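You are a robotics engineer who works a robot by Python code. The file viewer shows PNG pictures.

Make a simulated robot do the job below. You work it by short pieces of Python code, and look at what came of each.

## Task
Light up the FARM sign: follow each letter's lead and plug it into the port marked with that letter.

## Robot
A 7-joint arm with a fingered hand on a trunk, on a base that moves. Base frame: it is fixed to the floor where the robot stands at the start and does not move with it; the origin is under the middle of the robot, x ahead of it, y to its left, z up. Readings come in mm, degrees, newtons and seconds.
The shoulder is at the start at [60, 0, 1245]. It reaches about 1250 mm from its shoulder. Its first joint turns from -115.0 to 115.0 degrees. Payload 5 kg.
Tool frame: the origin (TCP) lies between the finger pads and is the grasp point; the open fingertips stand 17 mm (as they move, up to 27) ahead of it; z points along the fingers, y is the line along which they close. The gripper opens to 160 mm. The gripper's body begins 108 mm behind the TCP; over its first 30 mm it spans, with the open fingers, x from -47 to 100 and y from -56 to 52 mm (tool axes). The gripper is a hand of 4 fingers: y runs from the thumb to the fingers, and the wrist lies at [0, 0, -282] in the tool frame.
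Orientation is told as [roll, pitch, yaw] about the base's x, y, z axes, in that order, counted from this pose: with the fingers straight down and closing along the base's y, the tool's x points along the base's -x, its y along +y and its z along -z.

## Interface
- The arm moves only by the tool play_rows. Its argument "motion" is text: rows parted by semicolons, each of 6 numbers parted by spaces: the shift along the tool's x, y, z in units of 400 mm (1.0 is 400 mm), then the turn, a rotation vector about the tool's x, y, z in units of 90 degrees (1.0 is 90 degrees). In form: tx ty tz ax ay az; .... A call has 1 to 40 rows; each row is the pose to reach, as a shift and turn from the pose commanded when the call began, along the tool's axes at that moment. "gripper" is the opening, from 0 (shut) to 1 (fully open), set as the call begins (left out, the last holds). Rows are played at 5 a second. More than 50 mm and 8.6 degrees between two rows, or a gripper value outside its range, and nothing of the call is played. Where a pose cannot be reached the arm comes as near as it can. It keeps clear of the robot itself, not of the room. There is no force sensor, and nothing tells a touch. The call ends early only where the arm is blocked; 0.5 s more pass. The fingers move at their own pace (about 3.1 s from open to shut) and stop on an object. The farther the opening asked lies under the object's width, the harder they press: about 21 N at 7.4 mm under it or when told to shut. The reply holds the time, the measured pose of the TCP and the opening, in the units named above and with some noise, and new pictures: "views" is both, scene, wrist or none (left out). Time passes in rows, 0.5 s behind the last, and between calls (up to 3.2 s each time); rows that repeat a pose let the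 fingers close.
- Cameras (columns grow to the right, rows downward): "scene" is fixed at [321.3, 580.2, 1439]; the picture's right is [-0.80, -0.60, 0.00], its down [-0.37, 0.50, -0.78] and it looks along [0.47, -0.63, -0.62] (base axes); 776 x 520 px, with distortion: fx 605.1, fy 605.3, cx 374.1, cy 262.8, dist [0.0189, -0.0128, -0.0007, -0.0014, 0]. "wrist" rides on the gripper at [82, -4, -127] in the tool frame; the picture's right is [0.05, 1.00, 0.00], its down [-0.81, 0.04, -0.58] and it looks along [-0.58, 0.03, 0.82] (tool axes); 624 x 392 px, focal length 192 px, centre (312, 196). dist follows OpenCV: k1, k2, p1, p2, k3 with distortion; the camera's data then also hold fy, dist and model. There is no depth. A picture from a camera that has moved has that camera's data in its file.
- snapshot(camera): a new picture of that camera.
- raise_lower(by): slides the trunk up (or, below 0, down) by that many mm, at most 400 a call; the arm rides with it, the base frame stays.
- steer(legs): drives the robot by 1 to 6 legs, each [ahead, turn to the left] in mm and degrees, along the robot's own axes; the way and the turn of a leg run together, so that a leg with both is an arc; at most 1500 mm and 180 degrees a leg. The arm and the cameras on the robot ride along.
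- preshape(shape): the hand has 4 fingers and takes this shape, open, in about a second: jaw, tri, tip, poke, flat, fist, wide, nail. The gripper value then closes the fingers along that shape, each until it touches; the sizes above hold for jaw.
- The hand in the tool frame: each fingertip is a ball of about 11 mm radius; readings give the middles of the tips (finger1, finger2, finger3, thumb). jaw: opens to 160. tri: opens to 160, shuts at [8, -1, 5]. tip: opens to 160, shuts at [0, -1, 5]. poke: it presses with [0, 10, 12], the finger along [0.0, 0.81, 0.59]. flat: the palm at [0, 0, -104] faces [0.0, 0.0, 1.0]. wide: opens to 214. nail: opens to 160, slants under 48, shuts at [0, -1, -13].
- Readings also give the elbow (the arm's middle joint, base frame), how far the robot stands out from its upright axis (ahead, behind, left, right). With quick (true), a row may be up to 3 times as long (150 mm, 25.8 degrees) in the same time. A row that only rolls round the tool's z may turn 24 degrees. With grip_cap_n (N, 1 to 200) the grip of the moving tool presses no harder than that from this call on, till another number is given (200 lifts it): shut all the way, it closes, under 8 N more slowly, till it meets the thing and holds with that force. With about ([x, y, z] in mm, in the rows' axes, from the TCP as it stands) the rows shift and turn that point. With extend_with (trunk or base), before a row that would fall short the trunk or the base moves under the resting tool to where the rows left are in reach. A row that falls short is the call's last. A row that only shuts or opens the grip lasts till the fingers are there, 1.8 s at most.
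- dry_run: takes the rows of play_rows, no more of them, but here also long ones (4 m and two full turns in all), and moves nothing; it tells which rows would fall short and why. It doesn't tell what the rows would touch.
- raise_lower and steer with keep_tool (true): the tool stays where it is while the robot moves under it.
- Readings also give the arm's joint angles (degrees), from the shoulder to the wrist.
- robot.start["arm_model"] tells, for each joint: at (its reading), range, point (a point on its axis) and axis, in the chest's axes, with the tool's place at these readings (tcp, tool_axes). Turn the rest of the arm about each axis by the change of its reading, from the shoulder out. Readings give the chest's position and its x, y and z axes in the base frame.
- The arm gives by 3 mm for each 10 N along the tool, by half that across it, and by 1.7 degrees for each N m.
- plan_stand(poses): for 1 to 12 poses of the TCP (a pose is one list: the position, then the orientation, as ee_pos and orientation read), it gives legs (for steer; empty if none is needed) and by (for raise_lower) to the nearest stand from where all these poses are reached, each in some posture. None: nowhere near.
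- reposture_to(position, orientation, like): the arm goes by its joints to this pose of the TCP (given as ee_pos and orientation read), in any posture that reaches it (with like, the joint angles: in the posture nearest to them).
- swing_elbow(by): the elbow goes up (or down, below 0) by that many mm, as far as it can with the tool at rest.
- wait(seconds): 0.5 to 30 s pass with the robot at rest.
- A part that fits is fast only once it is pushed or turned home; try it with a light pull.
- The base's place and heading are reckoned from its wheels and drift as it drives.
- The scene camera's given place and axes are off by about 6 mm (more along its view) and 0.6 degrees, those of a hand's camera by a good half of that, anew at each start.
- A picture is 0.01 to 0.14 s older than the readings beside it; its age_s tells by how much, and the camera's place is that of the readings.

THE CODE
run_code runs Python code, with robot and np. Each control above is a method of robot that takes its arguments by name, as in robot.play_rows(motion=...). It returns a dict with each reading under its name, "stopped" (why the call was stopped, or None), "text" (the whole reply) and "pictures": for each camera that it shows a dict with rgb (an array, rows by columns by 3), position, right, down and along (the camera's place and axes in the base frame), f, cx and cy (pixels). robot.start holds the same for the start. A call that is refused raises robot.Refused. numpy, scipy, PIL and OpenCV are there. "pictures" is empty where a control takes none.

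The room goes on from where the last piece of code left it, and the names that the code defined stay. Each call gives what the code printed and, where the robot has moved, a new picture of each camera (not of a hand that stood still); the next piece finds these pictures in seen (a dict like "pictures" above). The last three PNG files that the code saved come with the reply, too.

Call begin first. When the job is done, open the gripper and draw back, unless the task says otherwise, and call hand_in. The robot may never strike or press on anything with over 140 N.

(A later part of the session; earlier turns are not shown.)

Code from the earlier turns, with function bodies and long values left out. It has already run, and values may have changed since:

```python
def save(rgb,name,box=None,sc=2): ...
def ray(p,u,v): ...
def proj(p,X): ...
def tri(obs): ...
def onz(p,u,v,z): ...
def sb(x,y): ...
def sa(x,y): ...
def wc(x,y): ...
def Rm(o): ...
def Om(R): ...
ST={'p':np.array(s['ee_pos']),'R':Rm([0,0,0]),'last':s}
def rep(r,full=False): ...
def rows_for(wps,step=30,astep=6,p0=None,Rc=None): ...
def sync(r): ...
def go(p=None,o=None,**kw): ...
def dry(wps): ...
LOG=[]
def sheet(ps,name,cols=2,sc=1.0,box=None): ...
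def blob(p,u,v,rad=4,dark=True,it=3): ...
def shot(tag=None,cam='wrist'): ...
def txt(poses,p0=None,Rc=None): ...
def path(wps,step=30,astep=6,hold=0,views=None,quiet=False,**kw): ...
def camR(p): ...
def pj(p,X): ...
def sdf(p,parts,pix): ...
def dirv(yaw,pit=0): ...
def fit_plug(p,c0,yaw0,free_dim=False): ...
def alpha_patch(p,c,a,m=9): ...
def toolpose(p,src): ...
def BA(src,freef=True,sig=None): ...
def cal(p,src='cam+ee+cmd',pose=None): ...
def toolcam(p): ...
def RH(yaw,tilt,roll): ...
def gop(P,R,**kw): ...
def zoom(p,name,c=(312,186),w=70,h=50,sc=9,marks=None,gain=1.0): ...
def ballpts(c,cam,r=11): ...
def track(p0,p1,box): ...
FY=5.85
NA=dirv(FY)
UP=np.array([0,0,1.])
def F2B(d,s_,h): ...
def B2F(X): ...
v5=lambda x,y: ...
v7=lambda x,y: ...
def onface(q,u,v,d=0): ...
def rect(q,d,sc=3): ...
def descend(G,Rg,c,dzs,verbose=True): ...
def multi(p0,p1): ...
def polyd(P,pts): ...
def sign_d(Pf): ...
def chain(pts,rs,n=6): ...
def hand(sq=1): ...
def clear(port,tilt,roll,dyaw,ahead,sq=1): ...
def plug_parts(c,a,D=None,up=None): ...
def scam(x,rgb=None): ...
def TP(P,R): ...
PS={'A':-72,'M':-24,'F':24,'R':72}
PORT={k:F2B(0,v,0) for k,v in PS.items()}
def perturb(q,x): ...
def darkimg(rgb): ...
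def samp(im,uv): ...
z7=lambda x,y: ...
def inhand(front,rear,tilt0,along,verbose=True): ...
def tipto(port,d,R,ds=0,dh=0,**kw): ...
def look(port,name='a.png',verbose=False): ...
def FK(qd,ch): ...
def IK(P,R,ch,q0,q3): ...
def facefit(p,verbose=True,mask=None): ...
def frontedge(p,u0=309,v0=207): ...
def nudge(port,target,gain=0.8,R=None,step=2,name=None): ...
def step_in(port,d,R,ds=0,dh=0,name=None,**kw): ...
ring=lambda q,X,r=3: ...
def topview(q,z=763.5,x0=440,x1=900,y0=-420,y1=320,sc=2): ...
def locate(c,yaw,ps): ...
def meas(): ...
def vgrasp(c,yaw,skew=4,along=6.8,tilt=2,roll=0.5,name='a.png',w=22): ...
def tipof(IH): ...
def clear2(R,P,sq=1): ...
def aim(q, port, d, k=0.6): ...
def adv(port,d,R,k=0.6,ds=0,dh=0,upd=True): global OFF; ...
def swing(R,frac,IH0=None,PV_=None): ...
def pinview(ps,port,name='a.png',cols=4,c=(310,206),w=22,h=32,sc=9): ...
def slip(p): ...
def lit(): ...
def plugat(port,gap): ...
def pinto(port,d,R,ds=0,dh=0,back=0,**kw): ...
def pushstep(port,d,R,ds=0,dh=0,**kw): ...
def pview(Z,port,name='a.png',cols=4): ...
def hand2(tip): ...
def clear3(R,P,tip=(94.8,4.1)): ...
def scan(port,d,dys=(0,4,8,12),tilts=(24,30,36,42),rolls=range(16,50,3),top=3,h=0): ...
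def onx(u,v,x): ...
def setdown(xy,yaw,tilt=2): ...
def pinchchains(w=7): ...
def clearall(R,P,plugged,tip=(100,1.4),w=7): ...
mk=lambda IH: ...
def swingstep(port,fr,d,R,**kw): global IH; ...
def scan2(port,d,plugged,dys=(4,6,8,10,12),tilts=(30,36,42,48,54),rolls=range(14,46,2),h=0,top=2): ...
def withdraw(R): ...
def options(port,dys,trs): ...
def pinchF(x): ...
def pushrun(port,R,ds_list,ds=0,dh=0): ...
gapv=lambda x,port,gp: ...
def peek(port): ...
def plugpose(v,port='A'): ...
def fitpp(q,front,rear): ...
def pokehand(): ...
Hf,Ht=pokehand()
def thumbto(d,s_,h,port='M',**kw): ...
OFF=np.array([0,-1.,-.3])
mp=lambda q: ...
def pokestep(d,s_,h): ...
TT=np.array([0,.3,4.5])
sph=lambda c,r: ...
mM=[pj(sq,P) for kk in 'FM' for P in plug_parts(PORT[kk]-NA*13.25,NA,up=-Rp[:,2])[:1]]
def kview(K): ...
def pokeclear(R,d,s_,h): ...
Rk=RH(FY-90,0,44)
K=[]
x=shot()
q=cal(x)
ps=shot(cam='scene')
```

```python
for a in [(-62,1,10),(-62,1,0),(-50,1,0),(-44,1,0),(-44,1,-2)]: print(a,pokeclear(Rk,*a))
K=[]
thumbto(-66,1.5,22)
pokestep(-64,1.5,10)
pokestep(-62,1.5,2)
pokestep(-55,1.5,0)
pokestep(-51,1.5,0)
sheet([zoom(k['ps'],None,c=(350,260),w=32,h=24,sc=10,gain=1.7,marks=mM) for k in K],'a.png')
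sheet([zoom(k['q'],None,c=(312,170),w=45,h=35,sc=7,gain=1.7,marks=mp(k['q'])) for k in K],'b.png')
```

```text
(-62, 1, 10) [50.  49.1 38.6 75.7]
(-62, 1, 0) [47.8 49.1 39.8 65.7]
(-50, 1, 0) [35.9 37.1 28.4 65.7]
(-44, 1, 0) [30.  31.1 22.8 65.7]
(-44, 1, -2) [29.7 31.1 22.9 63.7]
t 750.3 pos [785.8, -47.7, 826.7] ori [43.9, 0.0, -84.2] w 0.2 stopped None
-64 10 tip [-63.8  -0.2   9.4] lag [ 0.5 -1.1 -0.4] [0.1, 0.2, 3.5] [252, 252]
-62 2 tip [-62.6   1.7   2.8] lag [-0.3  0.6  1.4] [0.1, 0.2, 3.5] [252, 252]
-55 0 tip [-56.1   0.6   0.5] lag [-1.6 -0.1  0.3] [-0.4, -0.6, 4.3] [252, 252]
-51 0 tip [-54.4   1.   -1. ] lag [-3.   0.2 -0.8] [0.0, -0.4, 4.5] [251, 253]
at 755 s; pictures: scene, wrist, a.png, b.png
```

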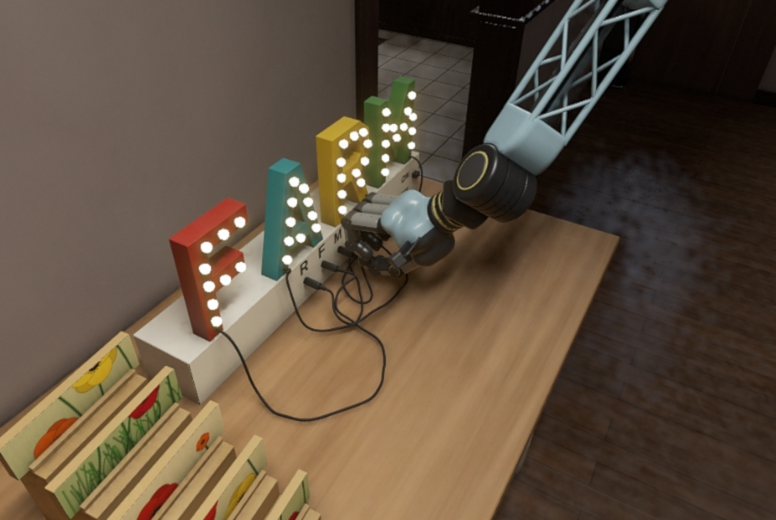

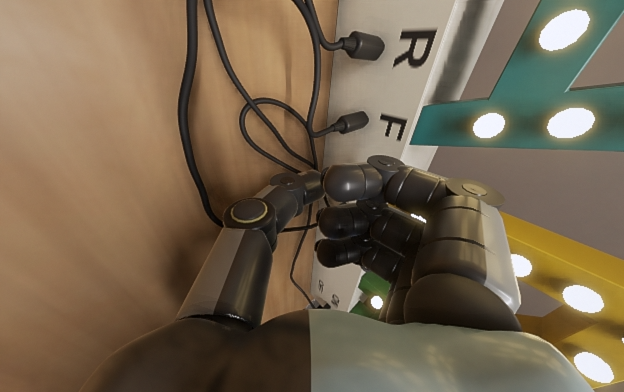

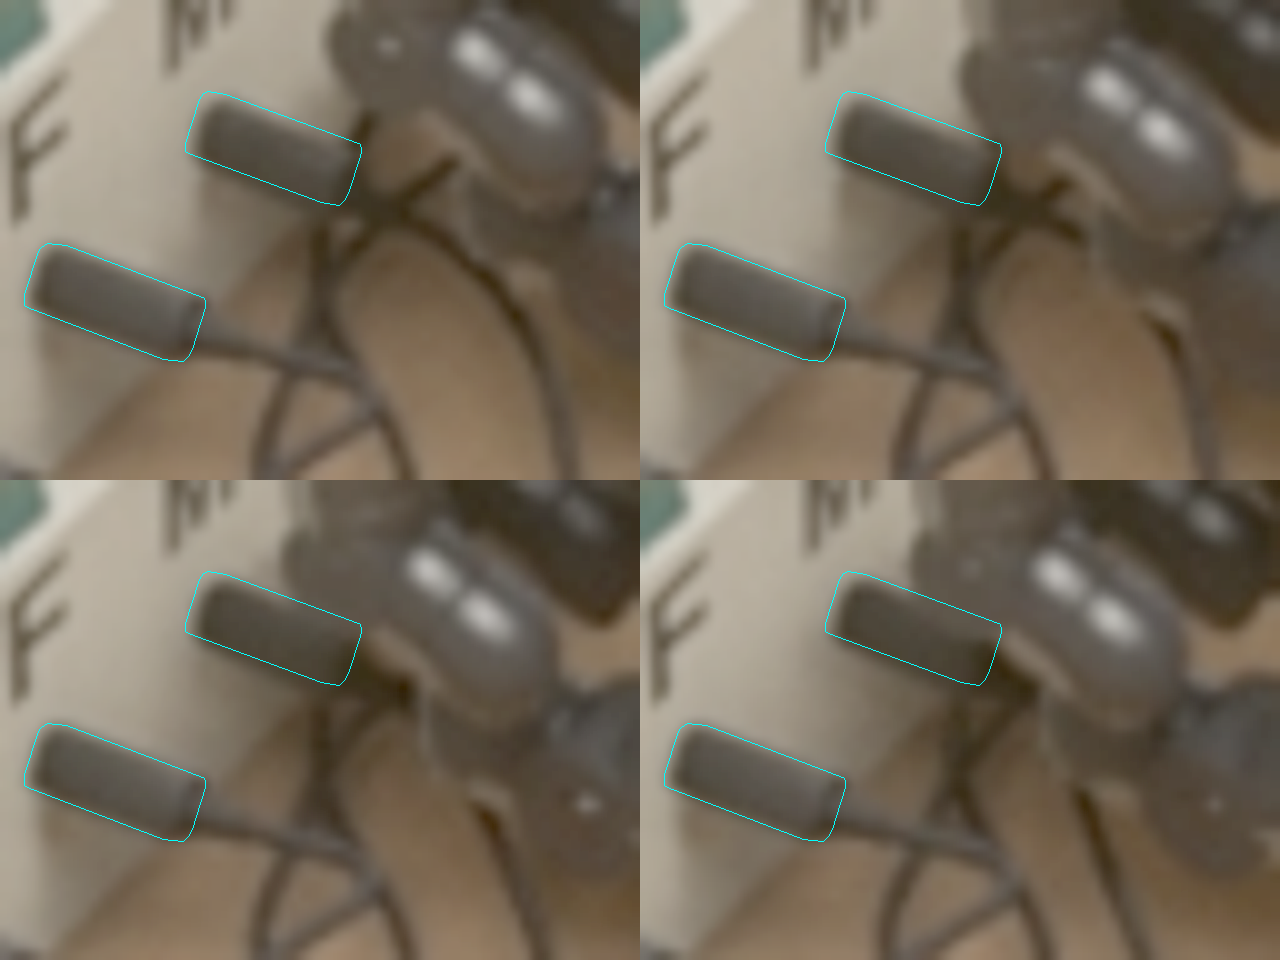

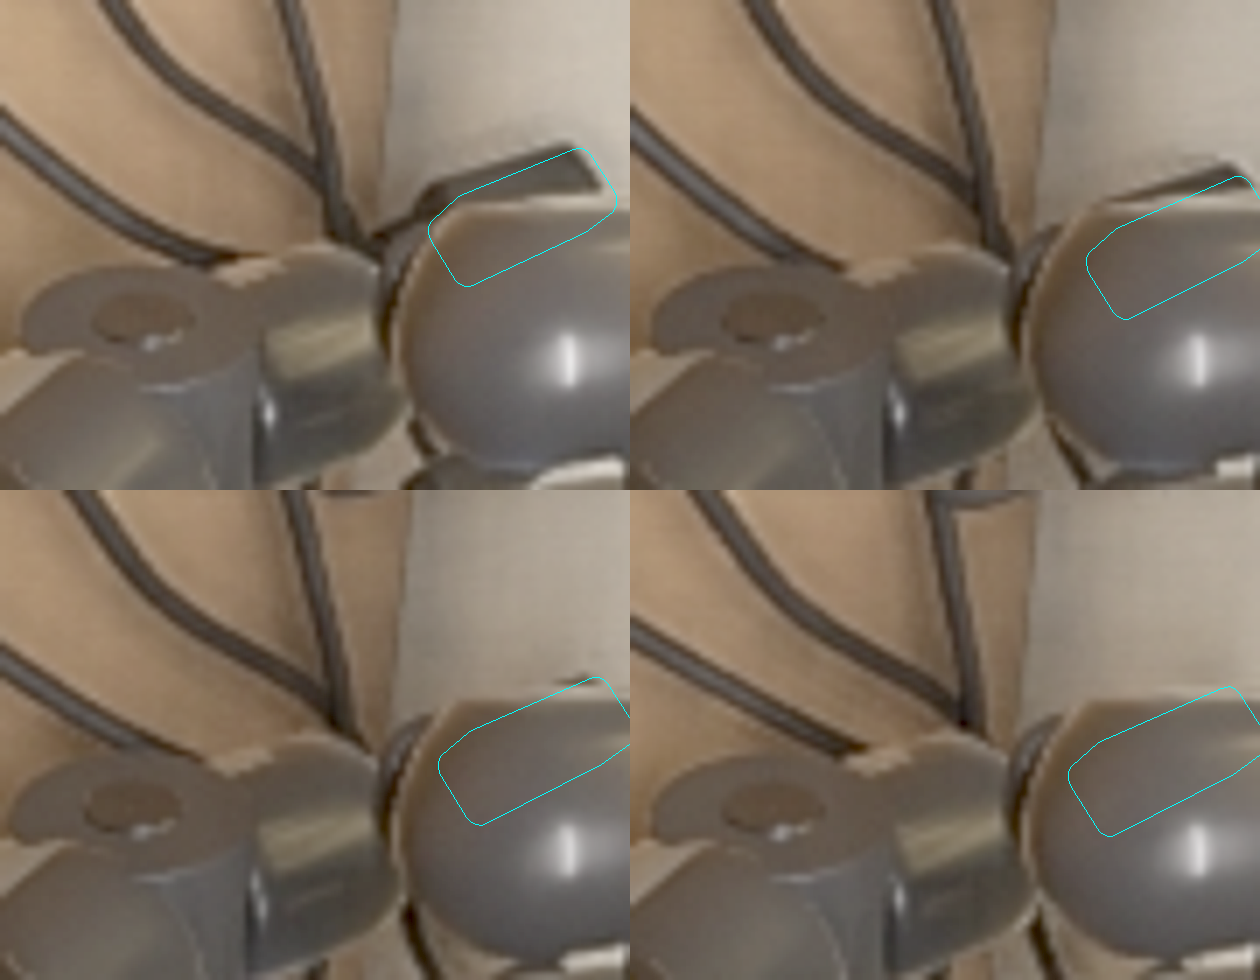

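```python
K=K[-1:]
pokestep(-49,1.5,0)
pokestep(-47,1.5,0)
pokestep(-45.5,1.5,0)
kview(K)
```

```text
-49 0 tip [-52.1   1.3  -1.5] lag [-3.4 -0.2 -0.6] [0.0, 0.3, 4.4] [252, 252]
-47 0 tip [-51.1   1.4  -1.1] lag [-3.7 -0.1 -1. ] [0.2, -1.3, 5.2] [252, 253]
-45.5 0 tip [-50.3   2.   -0.6] lag [-5.3  1.3 -0.4] [0.6, 0.1, 3.4] [252, 252]
at 757 s; pictures: scene, wrist, a.png
```

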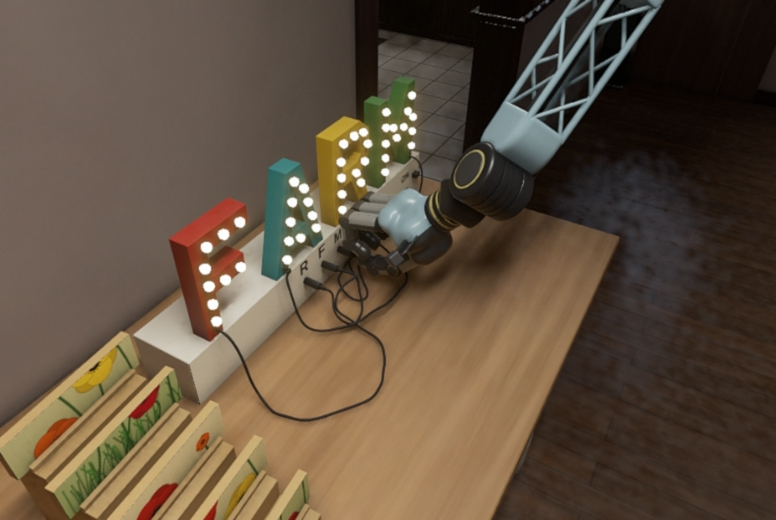

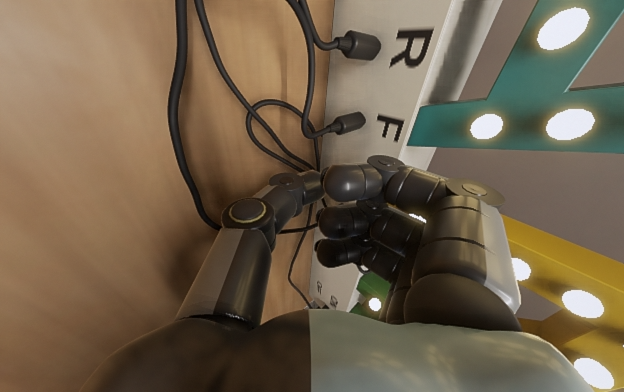

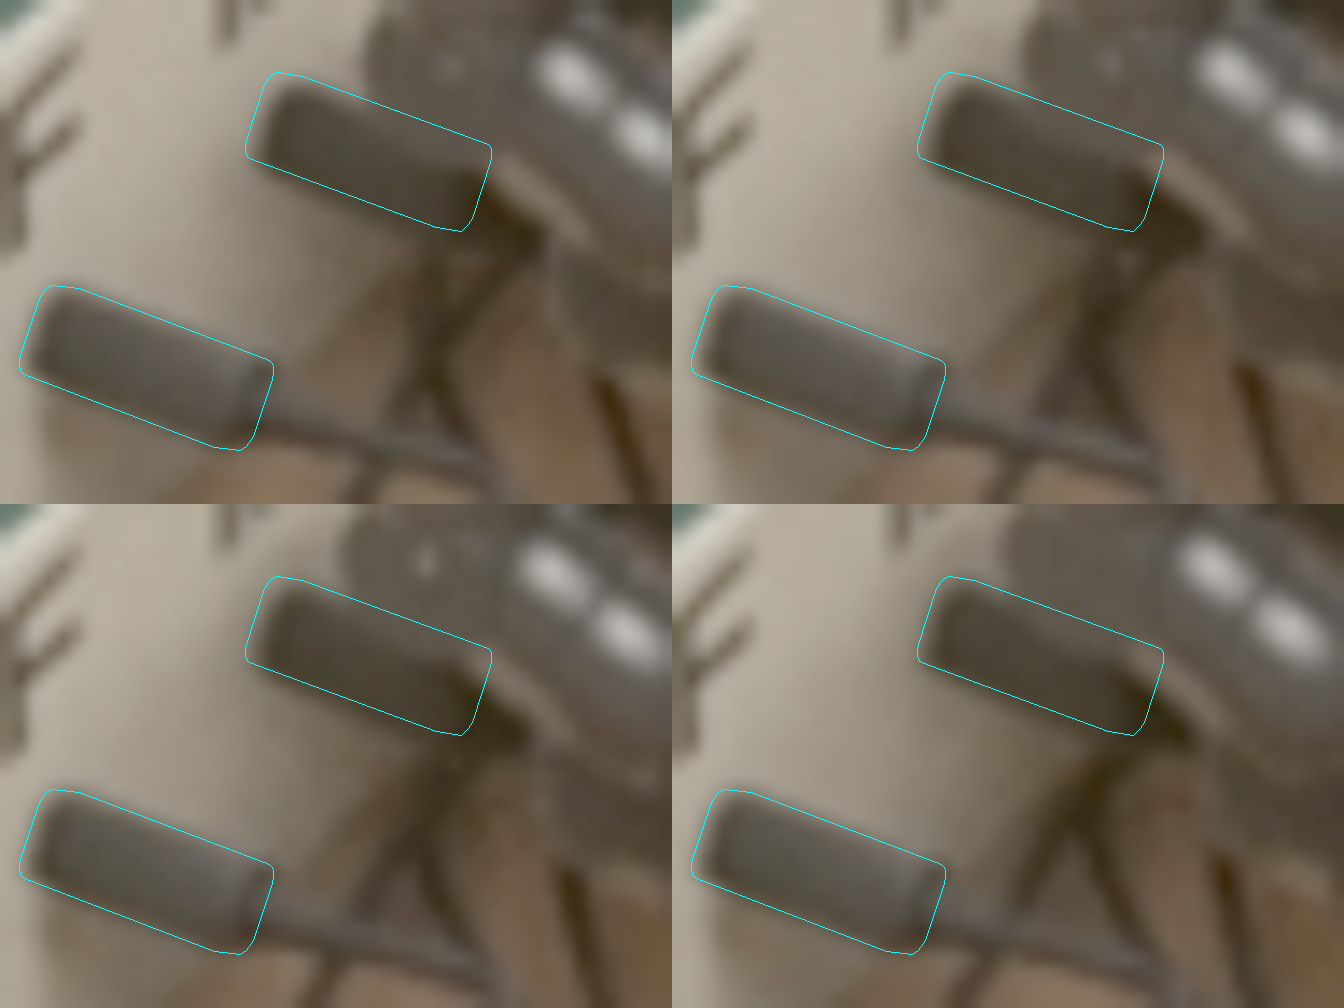

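```python
from scipy.ndimage import map_coordinates
def prof(ps,k):
    g=ps['rgb'].astype(float).mean(2)
    dd=np.arange(-10,16,.25)
    P=[]
    for ds in (-1.5,0,1.5):
        X=np.array([PORT[k]+NA*d+UP*ds for d in dd]); uv=pj(scam(ps) if False else ps,X)
        P.append(uv)
    return dd,P,g
m0=np.array(mM[0]);print(len(mM),[np.array(m).mean(0) for m in mM])
def edgepos(ps,m):
    m=np.array(m);n=len(m)//2;a=m[:n].mean(0);b=m[n:].mean(0) # front, rear
    u=(a-b)/26.5;v=np.array([-u[1],u[0]])
    dd=np.arange(-4,14,.1);g=ps['rgb'].astype(float).mean(2)
    I=np.mean([map_coordinates(g,(a+np.outer(dd,u)+v*w).T[::-1],order=1) for w in (-1,0,1,2)],0)
    lo,hi=I[:20].mean(),I[-25:].mean()
    return dd[0]+.1*np.sum(np.clip((hi-I)/(hi-lo),0,1))
for k in [dict(ps=ps)]+K+[dict(ps=shot(cam='scene')) for i in range(2)]:
    print([round(edgepos(k['ps'],m),2) for m in mM])
```

```text
2 [array([329.  , 265.76]), array([344.86, 250.34])]
[3.32, 3.08]
[3.29, 2.73]
[3.32, 3.02]
[3.36, 3.73]
[3.36, 4.66]
[3.43, 4.68]
[3.37, 4.68]
at 757 s; pictures: none, as the robot has not moved
```

```python
thumbto(-56,1.5,1,step=2.5)
thumbto(-64,1.5,6,step=3)
thumbto(-66,1.5,22,step=4)
thumbto(-57.3,-14,35.5)
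robot.wait(seconds=1)
print(lit())
for i in range(3):
    p2=shot(cam='scene'); print([round(edgepos(p2,m),2) for m in mM])
x=shot(); q=cal(x)
zoom(q,'a.png',c=(325,120),w=45,h=45,sc=10,marks=mp(q),gain=1.6)
sheet([zoom(z,None,c=(340,258),w=32,h=28,sc=10,gain=1.6,marks=mM) for z in (ps,p2)],'b.png')
```

```text
t 758.9 pos [791.8, -45.3, 805.9] ori [43.7, 0.0, -84.1] w 0.2 stopped None
t 760.2 pos [785.7, -46.8, 812.0] ori [43.9, -0.1, -84.0] w 0.2 stopped None
t 761.6 pos [782.0, -47.5, 826.8] ori [43.8, 0.0, -84.1] w 0.2 stopped None
t 762.3 pos [793.1, -62.1, 840.6] ori [43.8, 0.0, -84.1] w 0.2 stopped None
{'F': [253, 253, 252], 'A': [251, 252], 'R': [252, 252, 251], 'M': [252, 252]}
[3.36, 3.72]
[3.32, 3.7]
[3.3, 3.73]
at 763 s; pictures: scene, wrist, a.png, b.png
```

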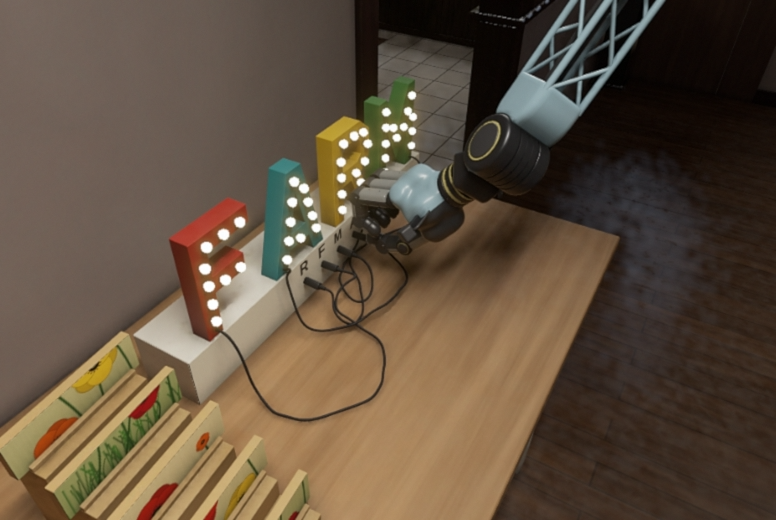

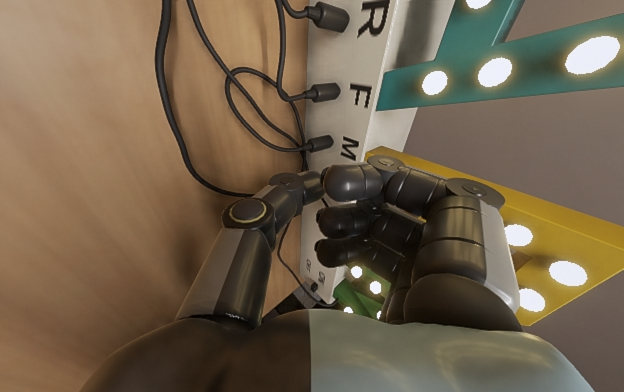

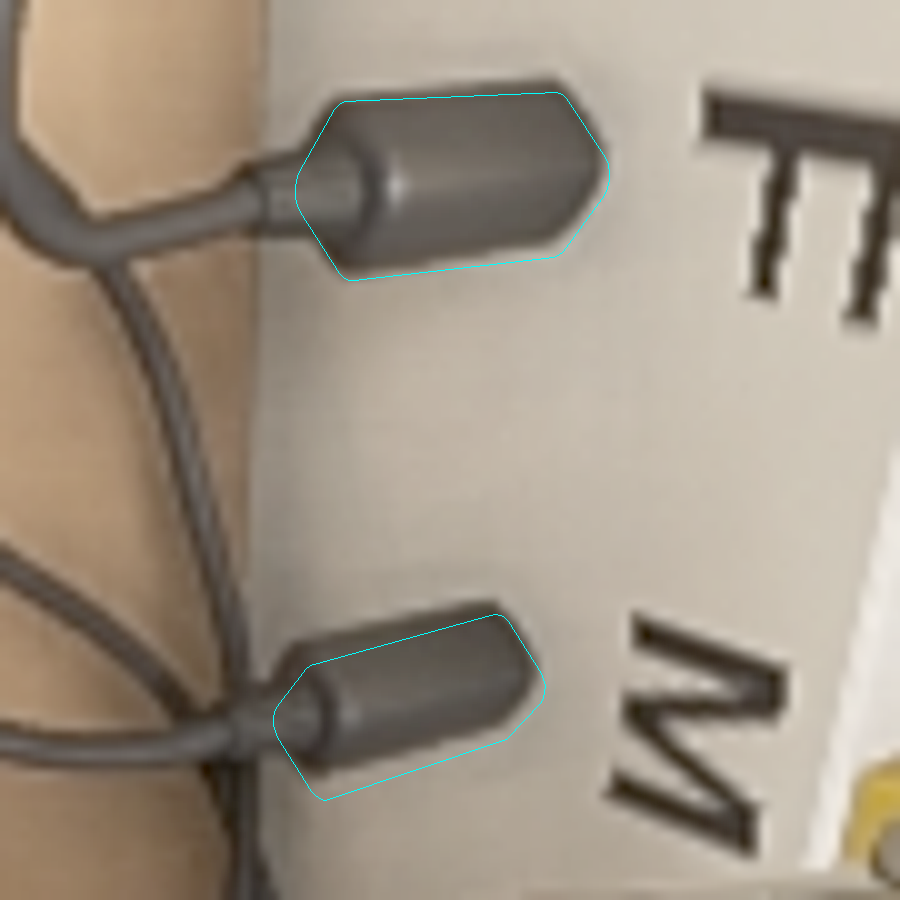

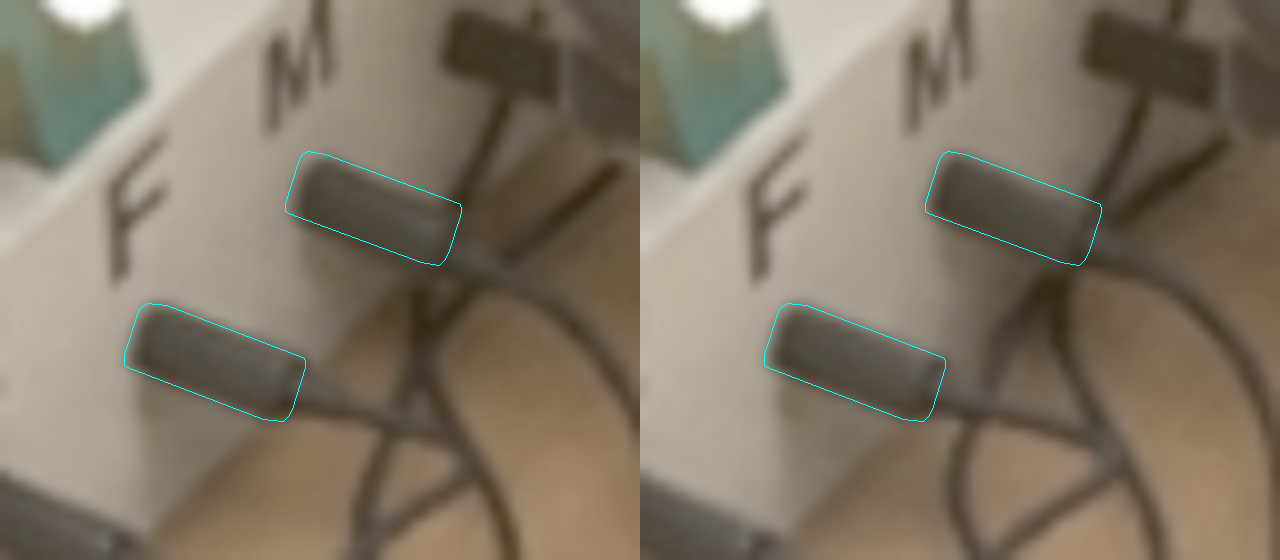

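```python
out=[]
for i,p_ in enumerate(LOG):
    if p_['cam']=='scene':
        g=p_['rgb'].astype(int)
        Ml=g[111:114,385:388].mean()
        if Ml>240:
            out.append((i,[round(edgepos(p_,m),2) for m in mM],p_['ee'].round(0).tolist()))
for o in out: print(o)
```

```text
(375, [4.7, 1.43], [826.0, -37.0, 796.0])
(376, [4.54, 1.43], [826.0, -37.0, 796.0])
(378, [4.56, 2.97], [828.0, -36.0, 796.0])
(380, [4.57, 3.0], [829.0, -36.0, 796.0])
(382, [4.4, 3.12], [829.0, -37.0, 796.0])
(384, [4.62, 2.97], [828.0, -37.0, 795.0])
(386, [4.72, 2.64], [828.0, -37.0, 794.0])
(388, [4.43, 3.84], [828.0, -37.0, 795.0])
(389, [4.41, 3.84], [828.0, -37.0, 795.0])
(390, [3.4, 3.54], [560.0, 60.0, 878.0])
(392, [3.35, 3.49], [560.0, 60.0, 878.0])
(400, [3.35, 3.58], [760.0, -104.0, 820.0])
(401, [3.36, 3.59], [760.0, -104.0, 820.0])
(404, [3.35, 3.59], [723.0, -156.0, 803.0])
(409, [3.34, 2.66], [707.0, -160.0, 762.0])
(416, [3.32, 2.6], [772.0, -101.0, 808.0])
(437, [3.42, 3.78], [840.0, -84.0, 797.0])
(443, [3.36, 0.77], [841.0, -84.0, 801.0])
(447, [3.33, 2.42], [809.0, -96.0, 800.0])
(450, [3.38, 2.69], [700.0, -155.0, 806.0])
(455, [3.35, 2.62], [696.0, -144.0, 785.0])
(483, [3.46, 0.96], [827.0, -82.0, 790.0])
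(485, [3.42, 0.9], [826.0, -82.0, 792.0])
(487, [3.44, 2.04], [826.0, -85.0, 795.0])
(489, [3.4, 3.78], [827.0, -85.0, 794.0])
(490, [3.36, 3.68], [827.0, -85.0, 794.0])
(492, [3.37, 3.96], [829.0, -85.0, 795.0])
(493, [3.39, 3.93], [829.0, -85.0, 795.0])
(495, [3.38, 4.36], [829.0, -84.0, 796.0])
(496, [3.32, 4.23], [829.0, -84.0, 796.0])
(498, [3.32, 4.3], [831.0, -85.0, 794.0])
(499, [3.36, 4.17], [831.0, -85.0, 794.0])
(501, [3.4, 4.15], [831.0, -85.0, 794.0])
(503, [3.42, 4.07], [834.0, -85.0, 794.0])
(505, [3.45, 3.7], [835.0, -83.0, 795.0])
(507, [3.44, 3.69], [836.0, -84.0, 795.0])
(508, [3.47, 3.76], [836.0, -84.0, 795.0])
(510, [3.39, 3.77], [835.0, -84.0, 795.0])
(512, [3.43, 3.94], [833.0, -86.0, 796.0])
(513, [3.6, 4.52], [835.0, -84.0, 796.0])
(524, [3.36, 3.39], [798.0, -45.0, 826.0])
(525, [3.45, 3.49], [798.0, -45.0, 826.0])
(527, [3.43, 3.42], [805.0, -43.0, 816.0])
(528, [3.38, 3.44], [805.0, -43.0, 816.0])
(530, [3.42, 3.73], [808.0, -44.0, 816.0])
(531, [3.42, 3.71], [808.0, -44.0, 816.0])
(533, [3.48, 4.17], [810.0, -43.0, 817.0])
(534, [3.42, 4.19], [810.0, -43.0, 817.0])
(536, [3.42, 4.22], [810.0, -43.0, 816.0])
(537, [3.4, 4.24], [810.0, -43.0, 816.0])
(539, [3.39, 4.29], [810.0, -43.0, 815.0])
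(540, [3.38, 4.43], [810.0, -43.0, 815.0])
(542, [3.4, 3.48], [799.0, -44.0, 826.0])
(545, [3.38, 3.69], [804.0, -42.0, 814.0])
(546, [3.47, 3.67], [804.0, -42.0, 814.0])
(548, [3.44, 3.71], [808.0, -42.0, 814.0])
(549, [3.45, 3.78], [808.0, -42.0, 814.0])
(551, [3.42, 3.96], [808.0, -41.0, 813.0])
(552, [3.41, 3.93], [808.0, -41.0, 813.0])
(554, [3.49, 4.05], [810.0, -43.0, 814.0])
(555, [3.33, 4.05], [810.0, -43.0, 814.0])
(557, [3.4, 3.79], [809.0, -44.0, 813.0])
(558, [3.43, 3.74], [809.0, -44.0, 813.0])
(560, [3.36, 4.25], [809.0, -44.0, 813.0])
(561, [3.39, 4.16], [809.0, -44.0, 813.0])
(563, [3.34, 3.92], [809.0, -44.0, 813.0])
(564, [3.36, 4.0], [809.0, -44.0, 813.0])
(566, [3.32, 2.96], [792.0, -62.0, 841.0])
(568, [3.38, 3.28], [805.0, -47.0, 812.0])
(569, [3.38, 3.31], [805.0, -47.0, 812.0])
(571, [3.37, 3.79], [808.0, -43.0, 811.0])
(572, [3.45, 3.78], [808.0, -43.0, 811.0])
(574, [3.34, 3.77], [810.0, -44.0, 813.0])
(575, [3.4, 3.73], [810.0, -44.0, 813.0])
(577, [3.39, 3.84], [809.0, -45.0, 813.0])
(578, [3.37, 3.84], [809.0, -45.0, 813.0])
(580, [3.31, 3.94], [809.0, -45.0, 813.0])
(581, [3.3, 3.96], [809.0, -45.0, 813.0])
(583, [3.36, 3.17], [793.0, -62.0, 841.0])
(584, [3.31, 3.13], [793.0, -62.0, 841.0])
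(585, [3.32, 3.18], [793.0, -62.0, 841.0])
(586, [3.38, 3.13], [793.0, -62.0, 841.0])
(587, [3.35, 3.14], [793.0, -62.0, 841.0])
(588, [3.31, 3.09], [793.0, -62.0, 841.0])
(589, [3.33, 3.09], [793.0, -62.0, 841.0])
(590, [3.25, 3.13], [793.0, -62.0, 841.0])
(592, [3.34, 4.23], [809.0, -45.0, 820.0])
(593, [3.41, 4.31], [809.0, -45.0, 820.0])
(595, [3.38, 5.28], [813.0, -43.0, 820.0])
(596, [3.38, 5.13], [813.0, -43.0, 820.0])
(598, [3.42, 5.18], [816.0, -41.0, 818.0])
(599, [3.39, 5.12], [816.0, -41.0, 818.0])
(601, [3.44, 4.95], [816.0, -42.0, 820.0])
(602, [3.49, 5.01], [816.0, -42.0, 820.0])
(604, [3.36, 5.32], [816.0, -42.0, 819.0])
(605, [3.47, 5.26], [816.0, -42.0, 819.0])
(607, [3.45, 5.62], [818.0, -42.0, 818.0])
(608, [3.35, 5.57], [818.0, -42.0, 818.0])
(610, [3.46, 5.06], [818.0, -42.0, 820.0])
(611, [3.4, 5.08], [818.0, -42.0, 820.0])
(613, [3.37, 5.06], [820.0, -42.0, 819.0])
(614, [3.38, 5.0], [820.0, -42.0, 819.0])
(615, [3.3, 3.06], [796.0, -60.0, 840.0])
(617, [3.32, 3.08], [796.0, -60.0, 840.0])
(619, [3.38, 2.61], [787.0, -47.0, 816.0])
(620, [3.31, 2.62], [787.0, -47.0, 816.0])
(622, [3.24, 2.53], [788.0, -46.0, 809.0])
(623, [3.28, 2.57], [788.0, -46.0, 809.0])
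(625, [3.24, 2.6], [794.0, -46.0, 806.0])
(626, [3.26, 2.65], [794.0, -46.0, 806.0])
(628, [3.29, 2.73], [796.0, -45.0, 805.0])
(629, [3.28, 2.63], [796.0, -45.0, 805.0])
(631, [3.32, 3.02], [798.0, -45.0, 805.0])
(632, [3.35, 3.1], [798.0, -45.0, 805.0])
(634, [3.36, 3.73], [799.0, -45.0, 805.0])
(635, [3.3, 3.72], [799.0, -45.0, 805.0])
(637, [3.36, 4.66], [799.0, -44.0, 806.0])
(638, [3.42, 4.61], [799.0, -44.0, 806.0])
(639, [3.43, 4.68], [799.0, -44.0, 806.0])
(640, [3.37, 4.68], [799.0, -44.0, 806.0])
(641, [3.33, 3.68], [793.0, -62.0, 841.0])
(642, [3.36, 3.72], [793.0, -62.0, 841.0])
(643, [3.32, 3.7], [793.0, -62.0, 841.0])
(644, [3.3, 3.73], [793.0, -62.0, 841.0])
at 763 s; pictures: none, as the robot has not moved
```

```python
go(ST['p']-NA*50+UP*30)
go([640,-50,960])
r=robot.preshape(shape='jaw'); ST['last']=r
r=go(hold=8,gripper=1.0)
r=robot.wait(seconds=8); ST['last']=r
print(r['text'])
print(lit())
p2=shot(cam='scene'); print([round(edgepos(p2,m),2) for m in mM])
zoom(p2,'a.png',c=(345,255),w=70,h=50,sc=8,gain=1.5)
sheet([robot.start['pictures']['scene'],p2],'b.png')
```

```text
t 764.2 pos [744.1, -65.9, 872.2] ori [43.9, 0.0, -84.1] w 0.2 stopped None
t 765.7 pos [640.1, -50.7, 963.4] ori [44.0, 0.0, -84.1] w 0.2 stopped None
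t 768.6 pos [640.3, -50.3, 962.2] ori [43.8, 0.0, -84.1] w 159.5 stopped None
clock: 776.6
ee_pos: [640.3, -50.2, 962.2]
orientation: [43.8, 0.0, -84.1]
grip_width: 159.5
shape: jaw
fingertips: [[30.2, 90.3, 6.0], [0.5, 90.7, 6.4], [-30.2, 91.6, 6.7], [-0.7, -92.9, 4.5]]
joint angles: [52.0, 59.6, 43.8, 139.0, 10.7, -46.7, -54.0]
elbow: [359.9, -332.2, 1538.7]
trunk travel left (down, up): [-666.0, 324.0]
robot x, y, heading: [-1.1, 2.1, -0.0]
stands out: [729.0, 310.0, 350.0, 427.0]
chest position: [0.6, -0.5, 1311.0]
chest axes: [[1.0, 0.0, -0.0001], [0.0, 1.0, 0.0001], [0.0001, -0.0001, 1.0]]
{'F': [253, 253, 252], 'A': [251, 252], 'R': [252, 252, 252], 'M': [252, 252]}
[3.34, 3.37]
at 777 s; pictures: scene, wrist, a.png, b.png
```

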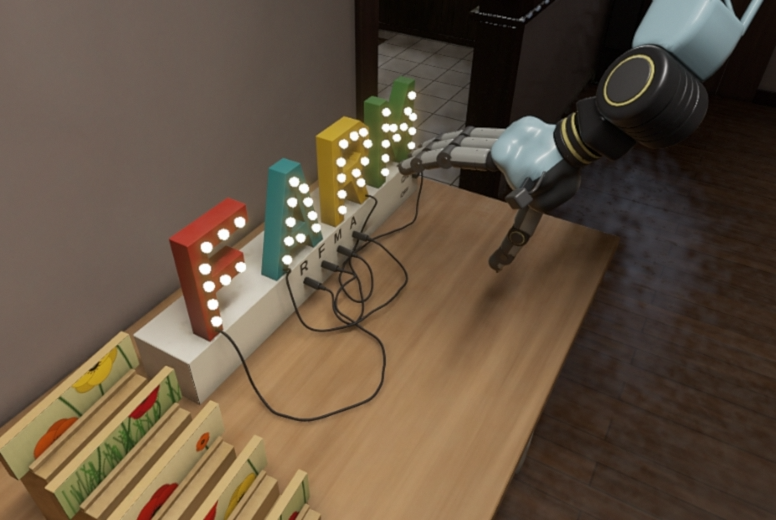

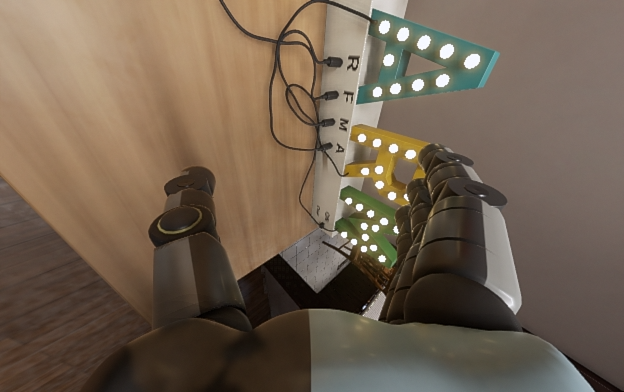

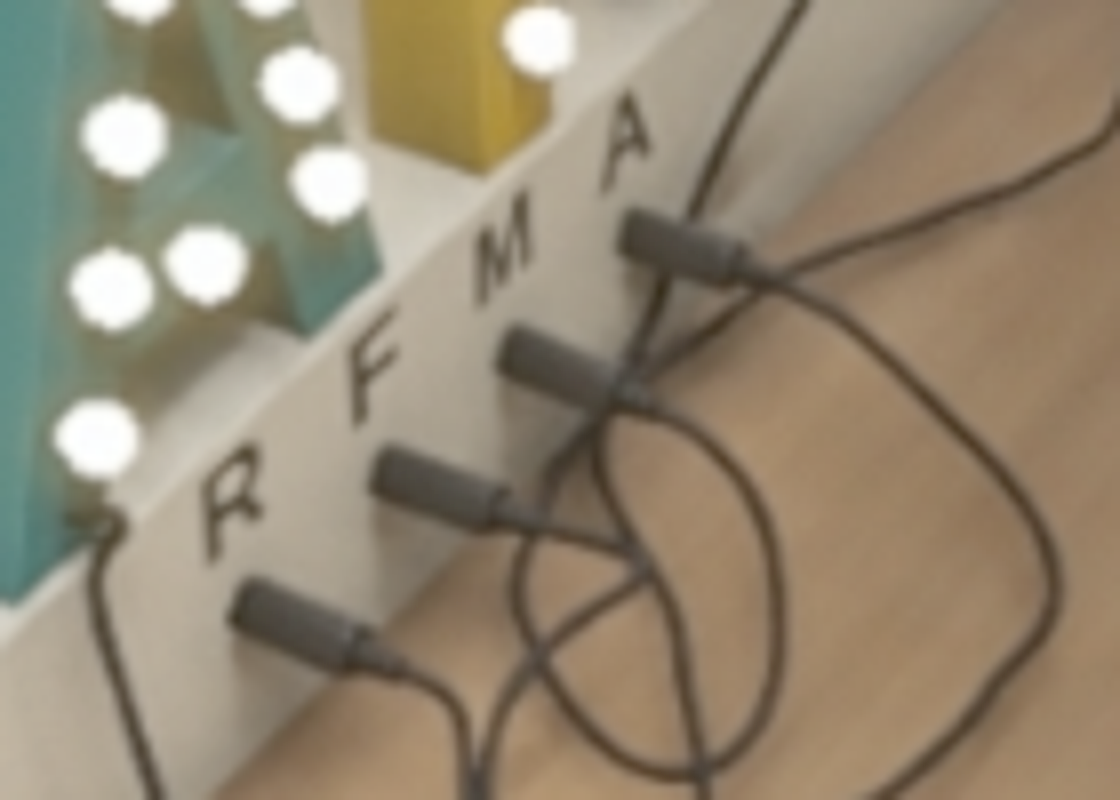

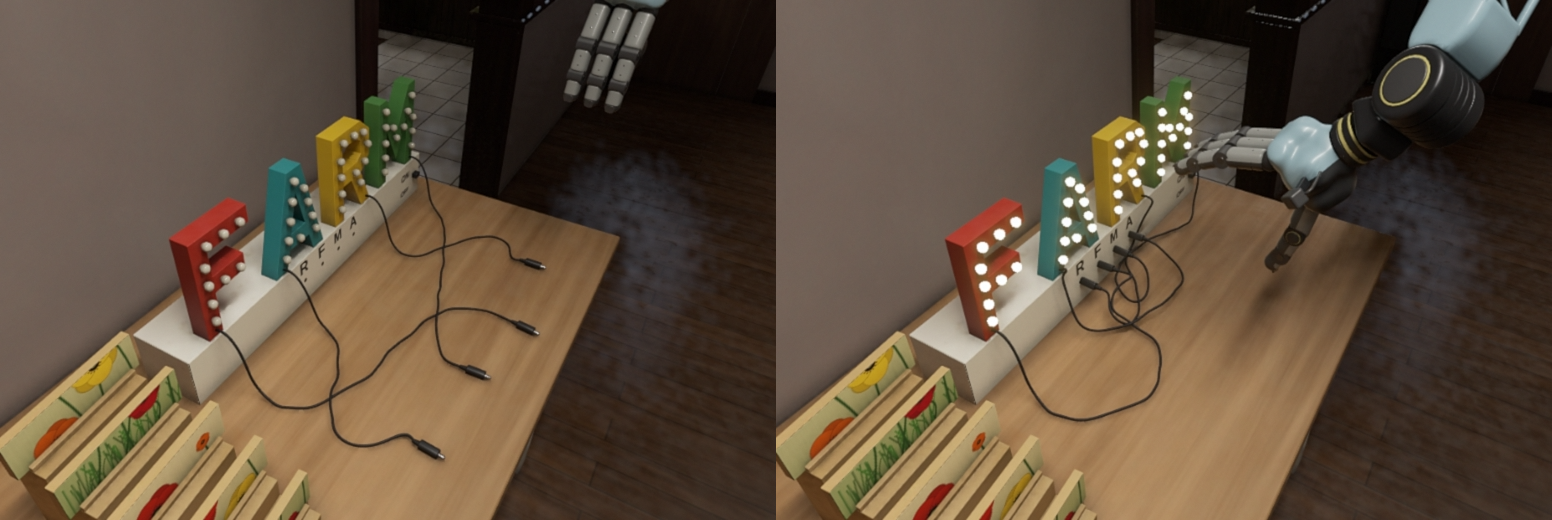

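```python
go([540,-90,1020])
r=robot.wait(seconds=10); ST['last']=r
print(lit()); p2=shot(cam='scene'); print([round(edgepos(p2,m),2) for m in mM])
sheet([zoom(z,None,c=(400,175),w=40,h=35,sc=7,gain=1.4) for z in (robot.start['pictures']['scene'],p2)],'a.png')
```

```text
OFF [ 540.  -90. 1020.] [ 44.     0.   -84.15] clock: 777.7
ee_pos: [584.7, -71.0, 993.6]
orientation: [43.8, 0.0, -84.1]
grip_width: 159.5
shape: jaw
fingertips: [[30.2, 90.3, 6.0], [0.5, 90.7, 6.4], [-30.2, 91.6, 6.7], [-0.7, -92.9, 4.5]]
joint angles: [59.1, 55.0, 45.0, 146.6, 7.3, -46.8, -53.0]
elbow: [306.0, -351.6, 1573.8]
out of reach, approached as far as the arm can: row 3 (row 3: joint 4 at its end (1 is at the shoulder); short by 5.0 mm and 0.0 degrees)
joints allow a turn about the tool's z of: [160.0, -250.0]
trunk travel left (down, up): [-666.0, 324.0]
robot x, y, heading: [-1.1, 2.1, -0.0]
stands out: [672.0, 310.0, 350.0, 445.0]
chest position: [1.1, -0.5, 1311.0]
chest axes: [[1.0, 0.0001, -0.0004], [-0.0001, 1.0, 0.0001], [0.0004, -0.0001, 1.0]]
{'F': [253, 252, 252], 'A': [251, 252], 'R': [252, 251, 251], 'M': [252, 252]}
[3.42, 3.42]
at 788 s; pictures: scene, wrist, a.png
```

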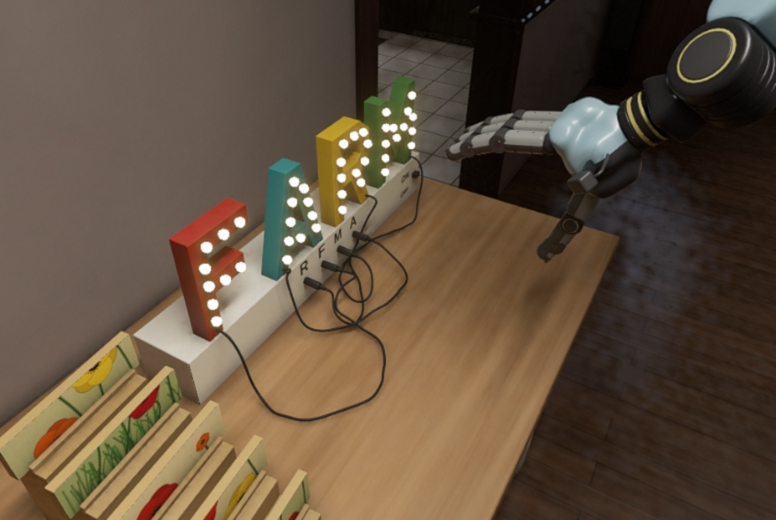

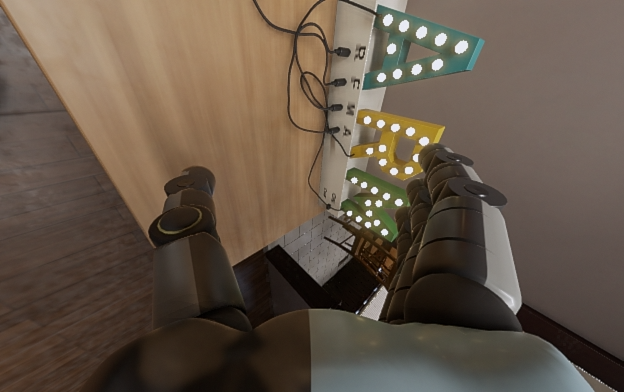

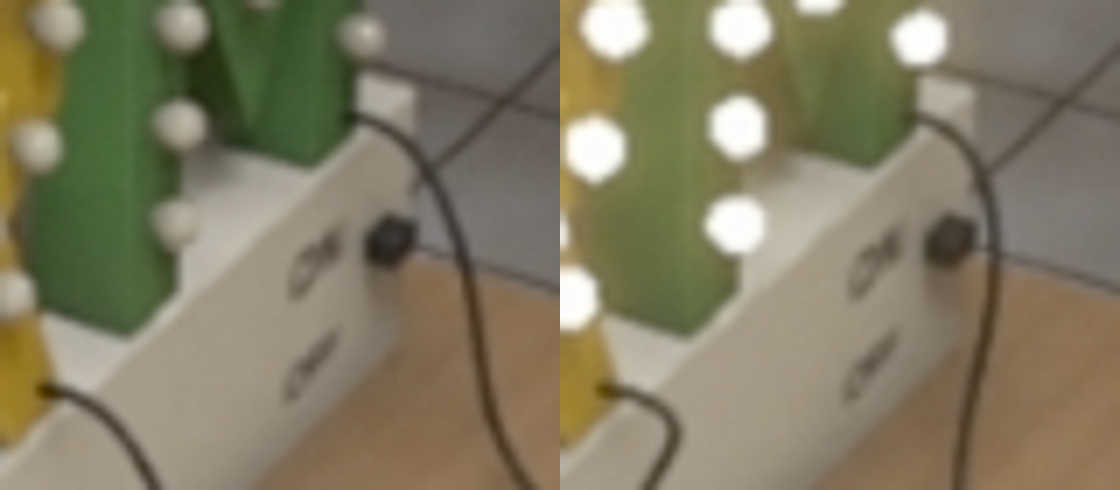

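Request:
hand_in()

```text
Handed in.
```

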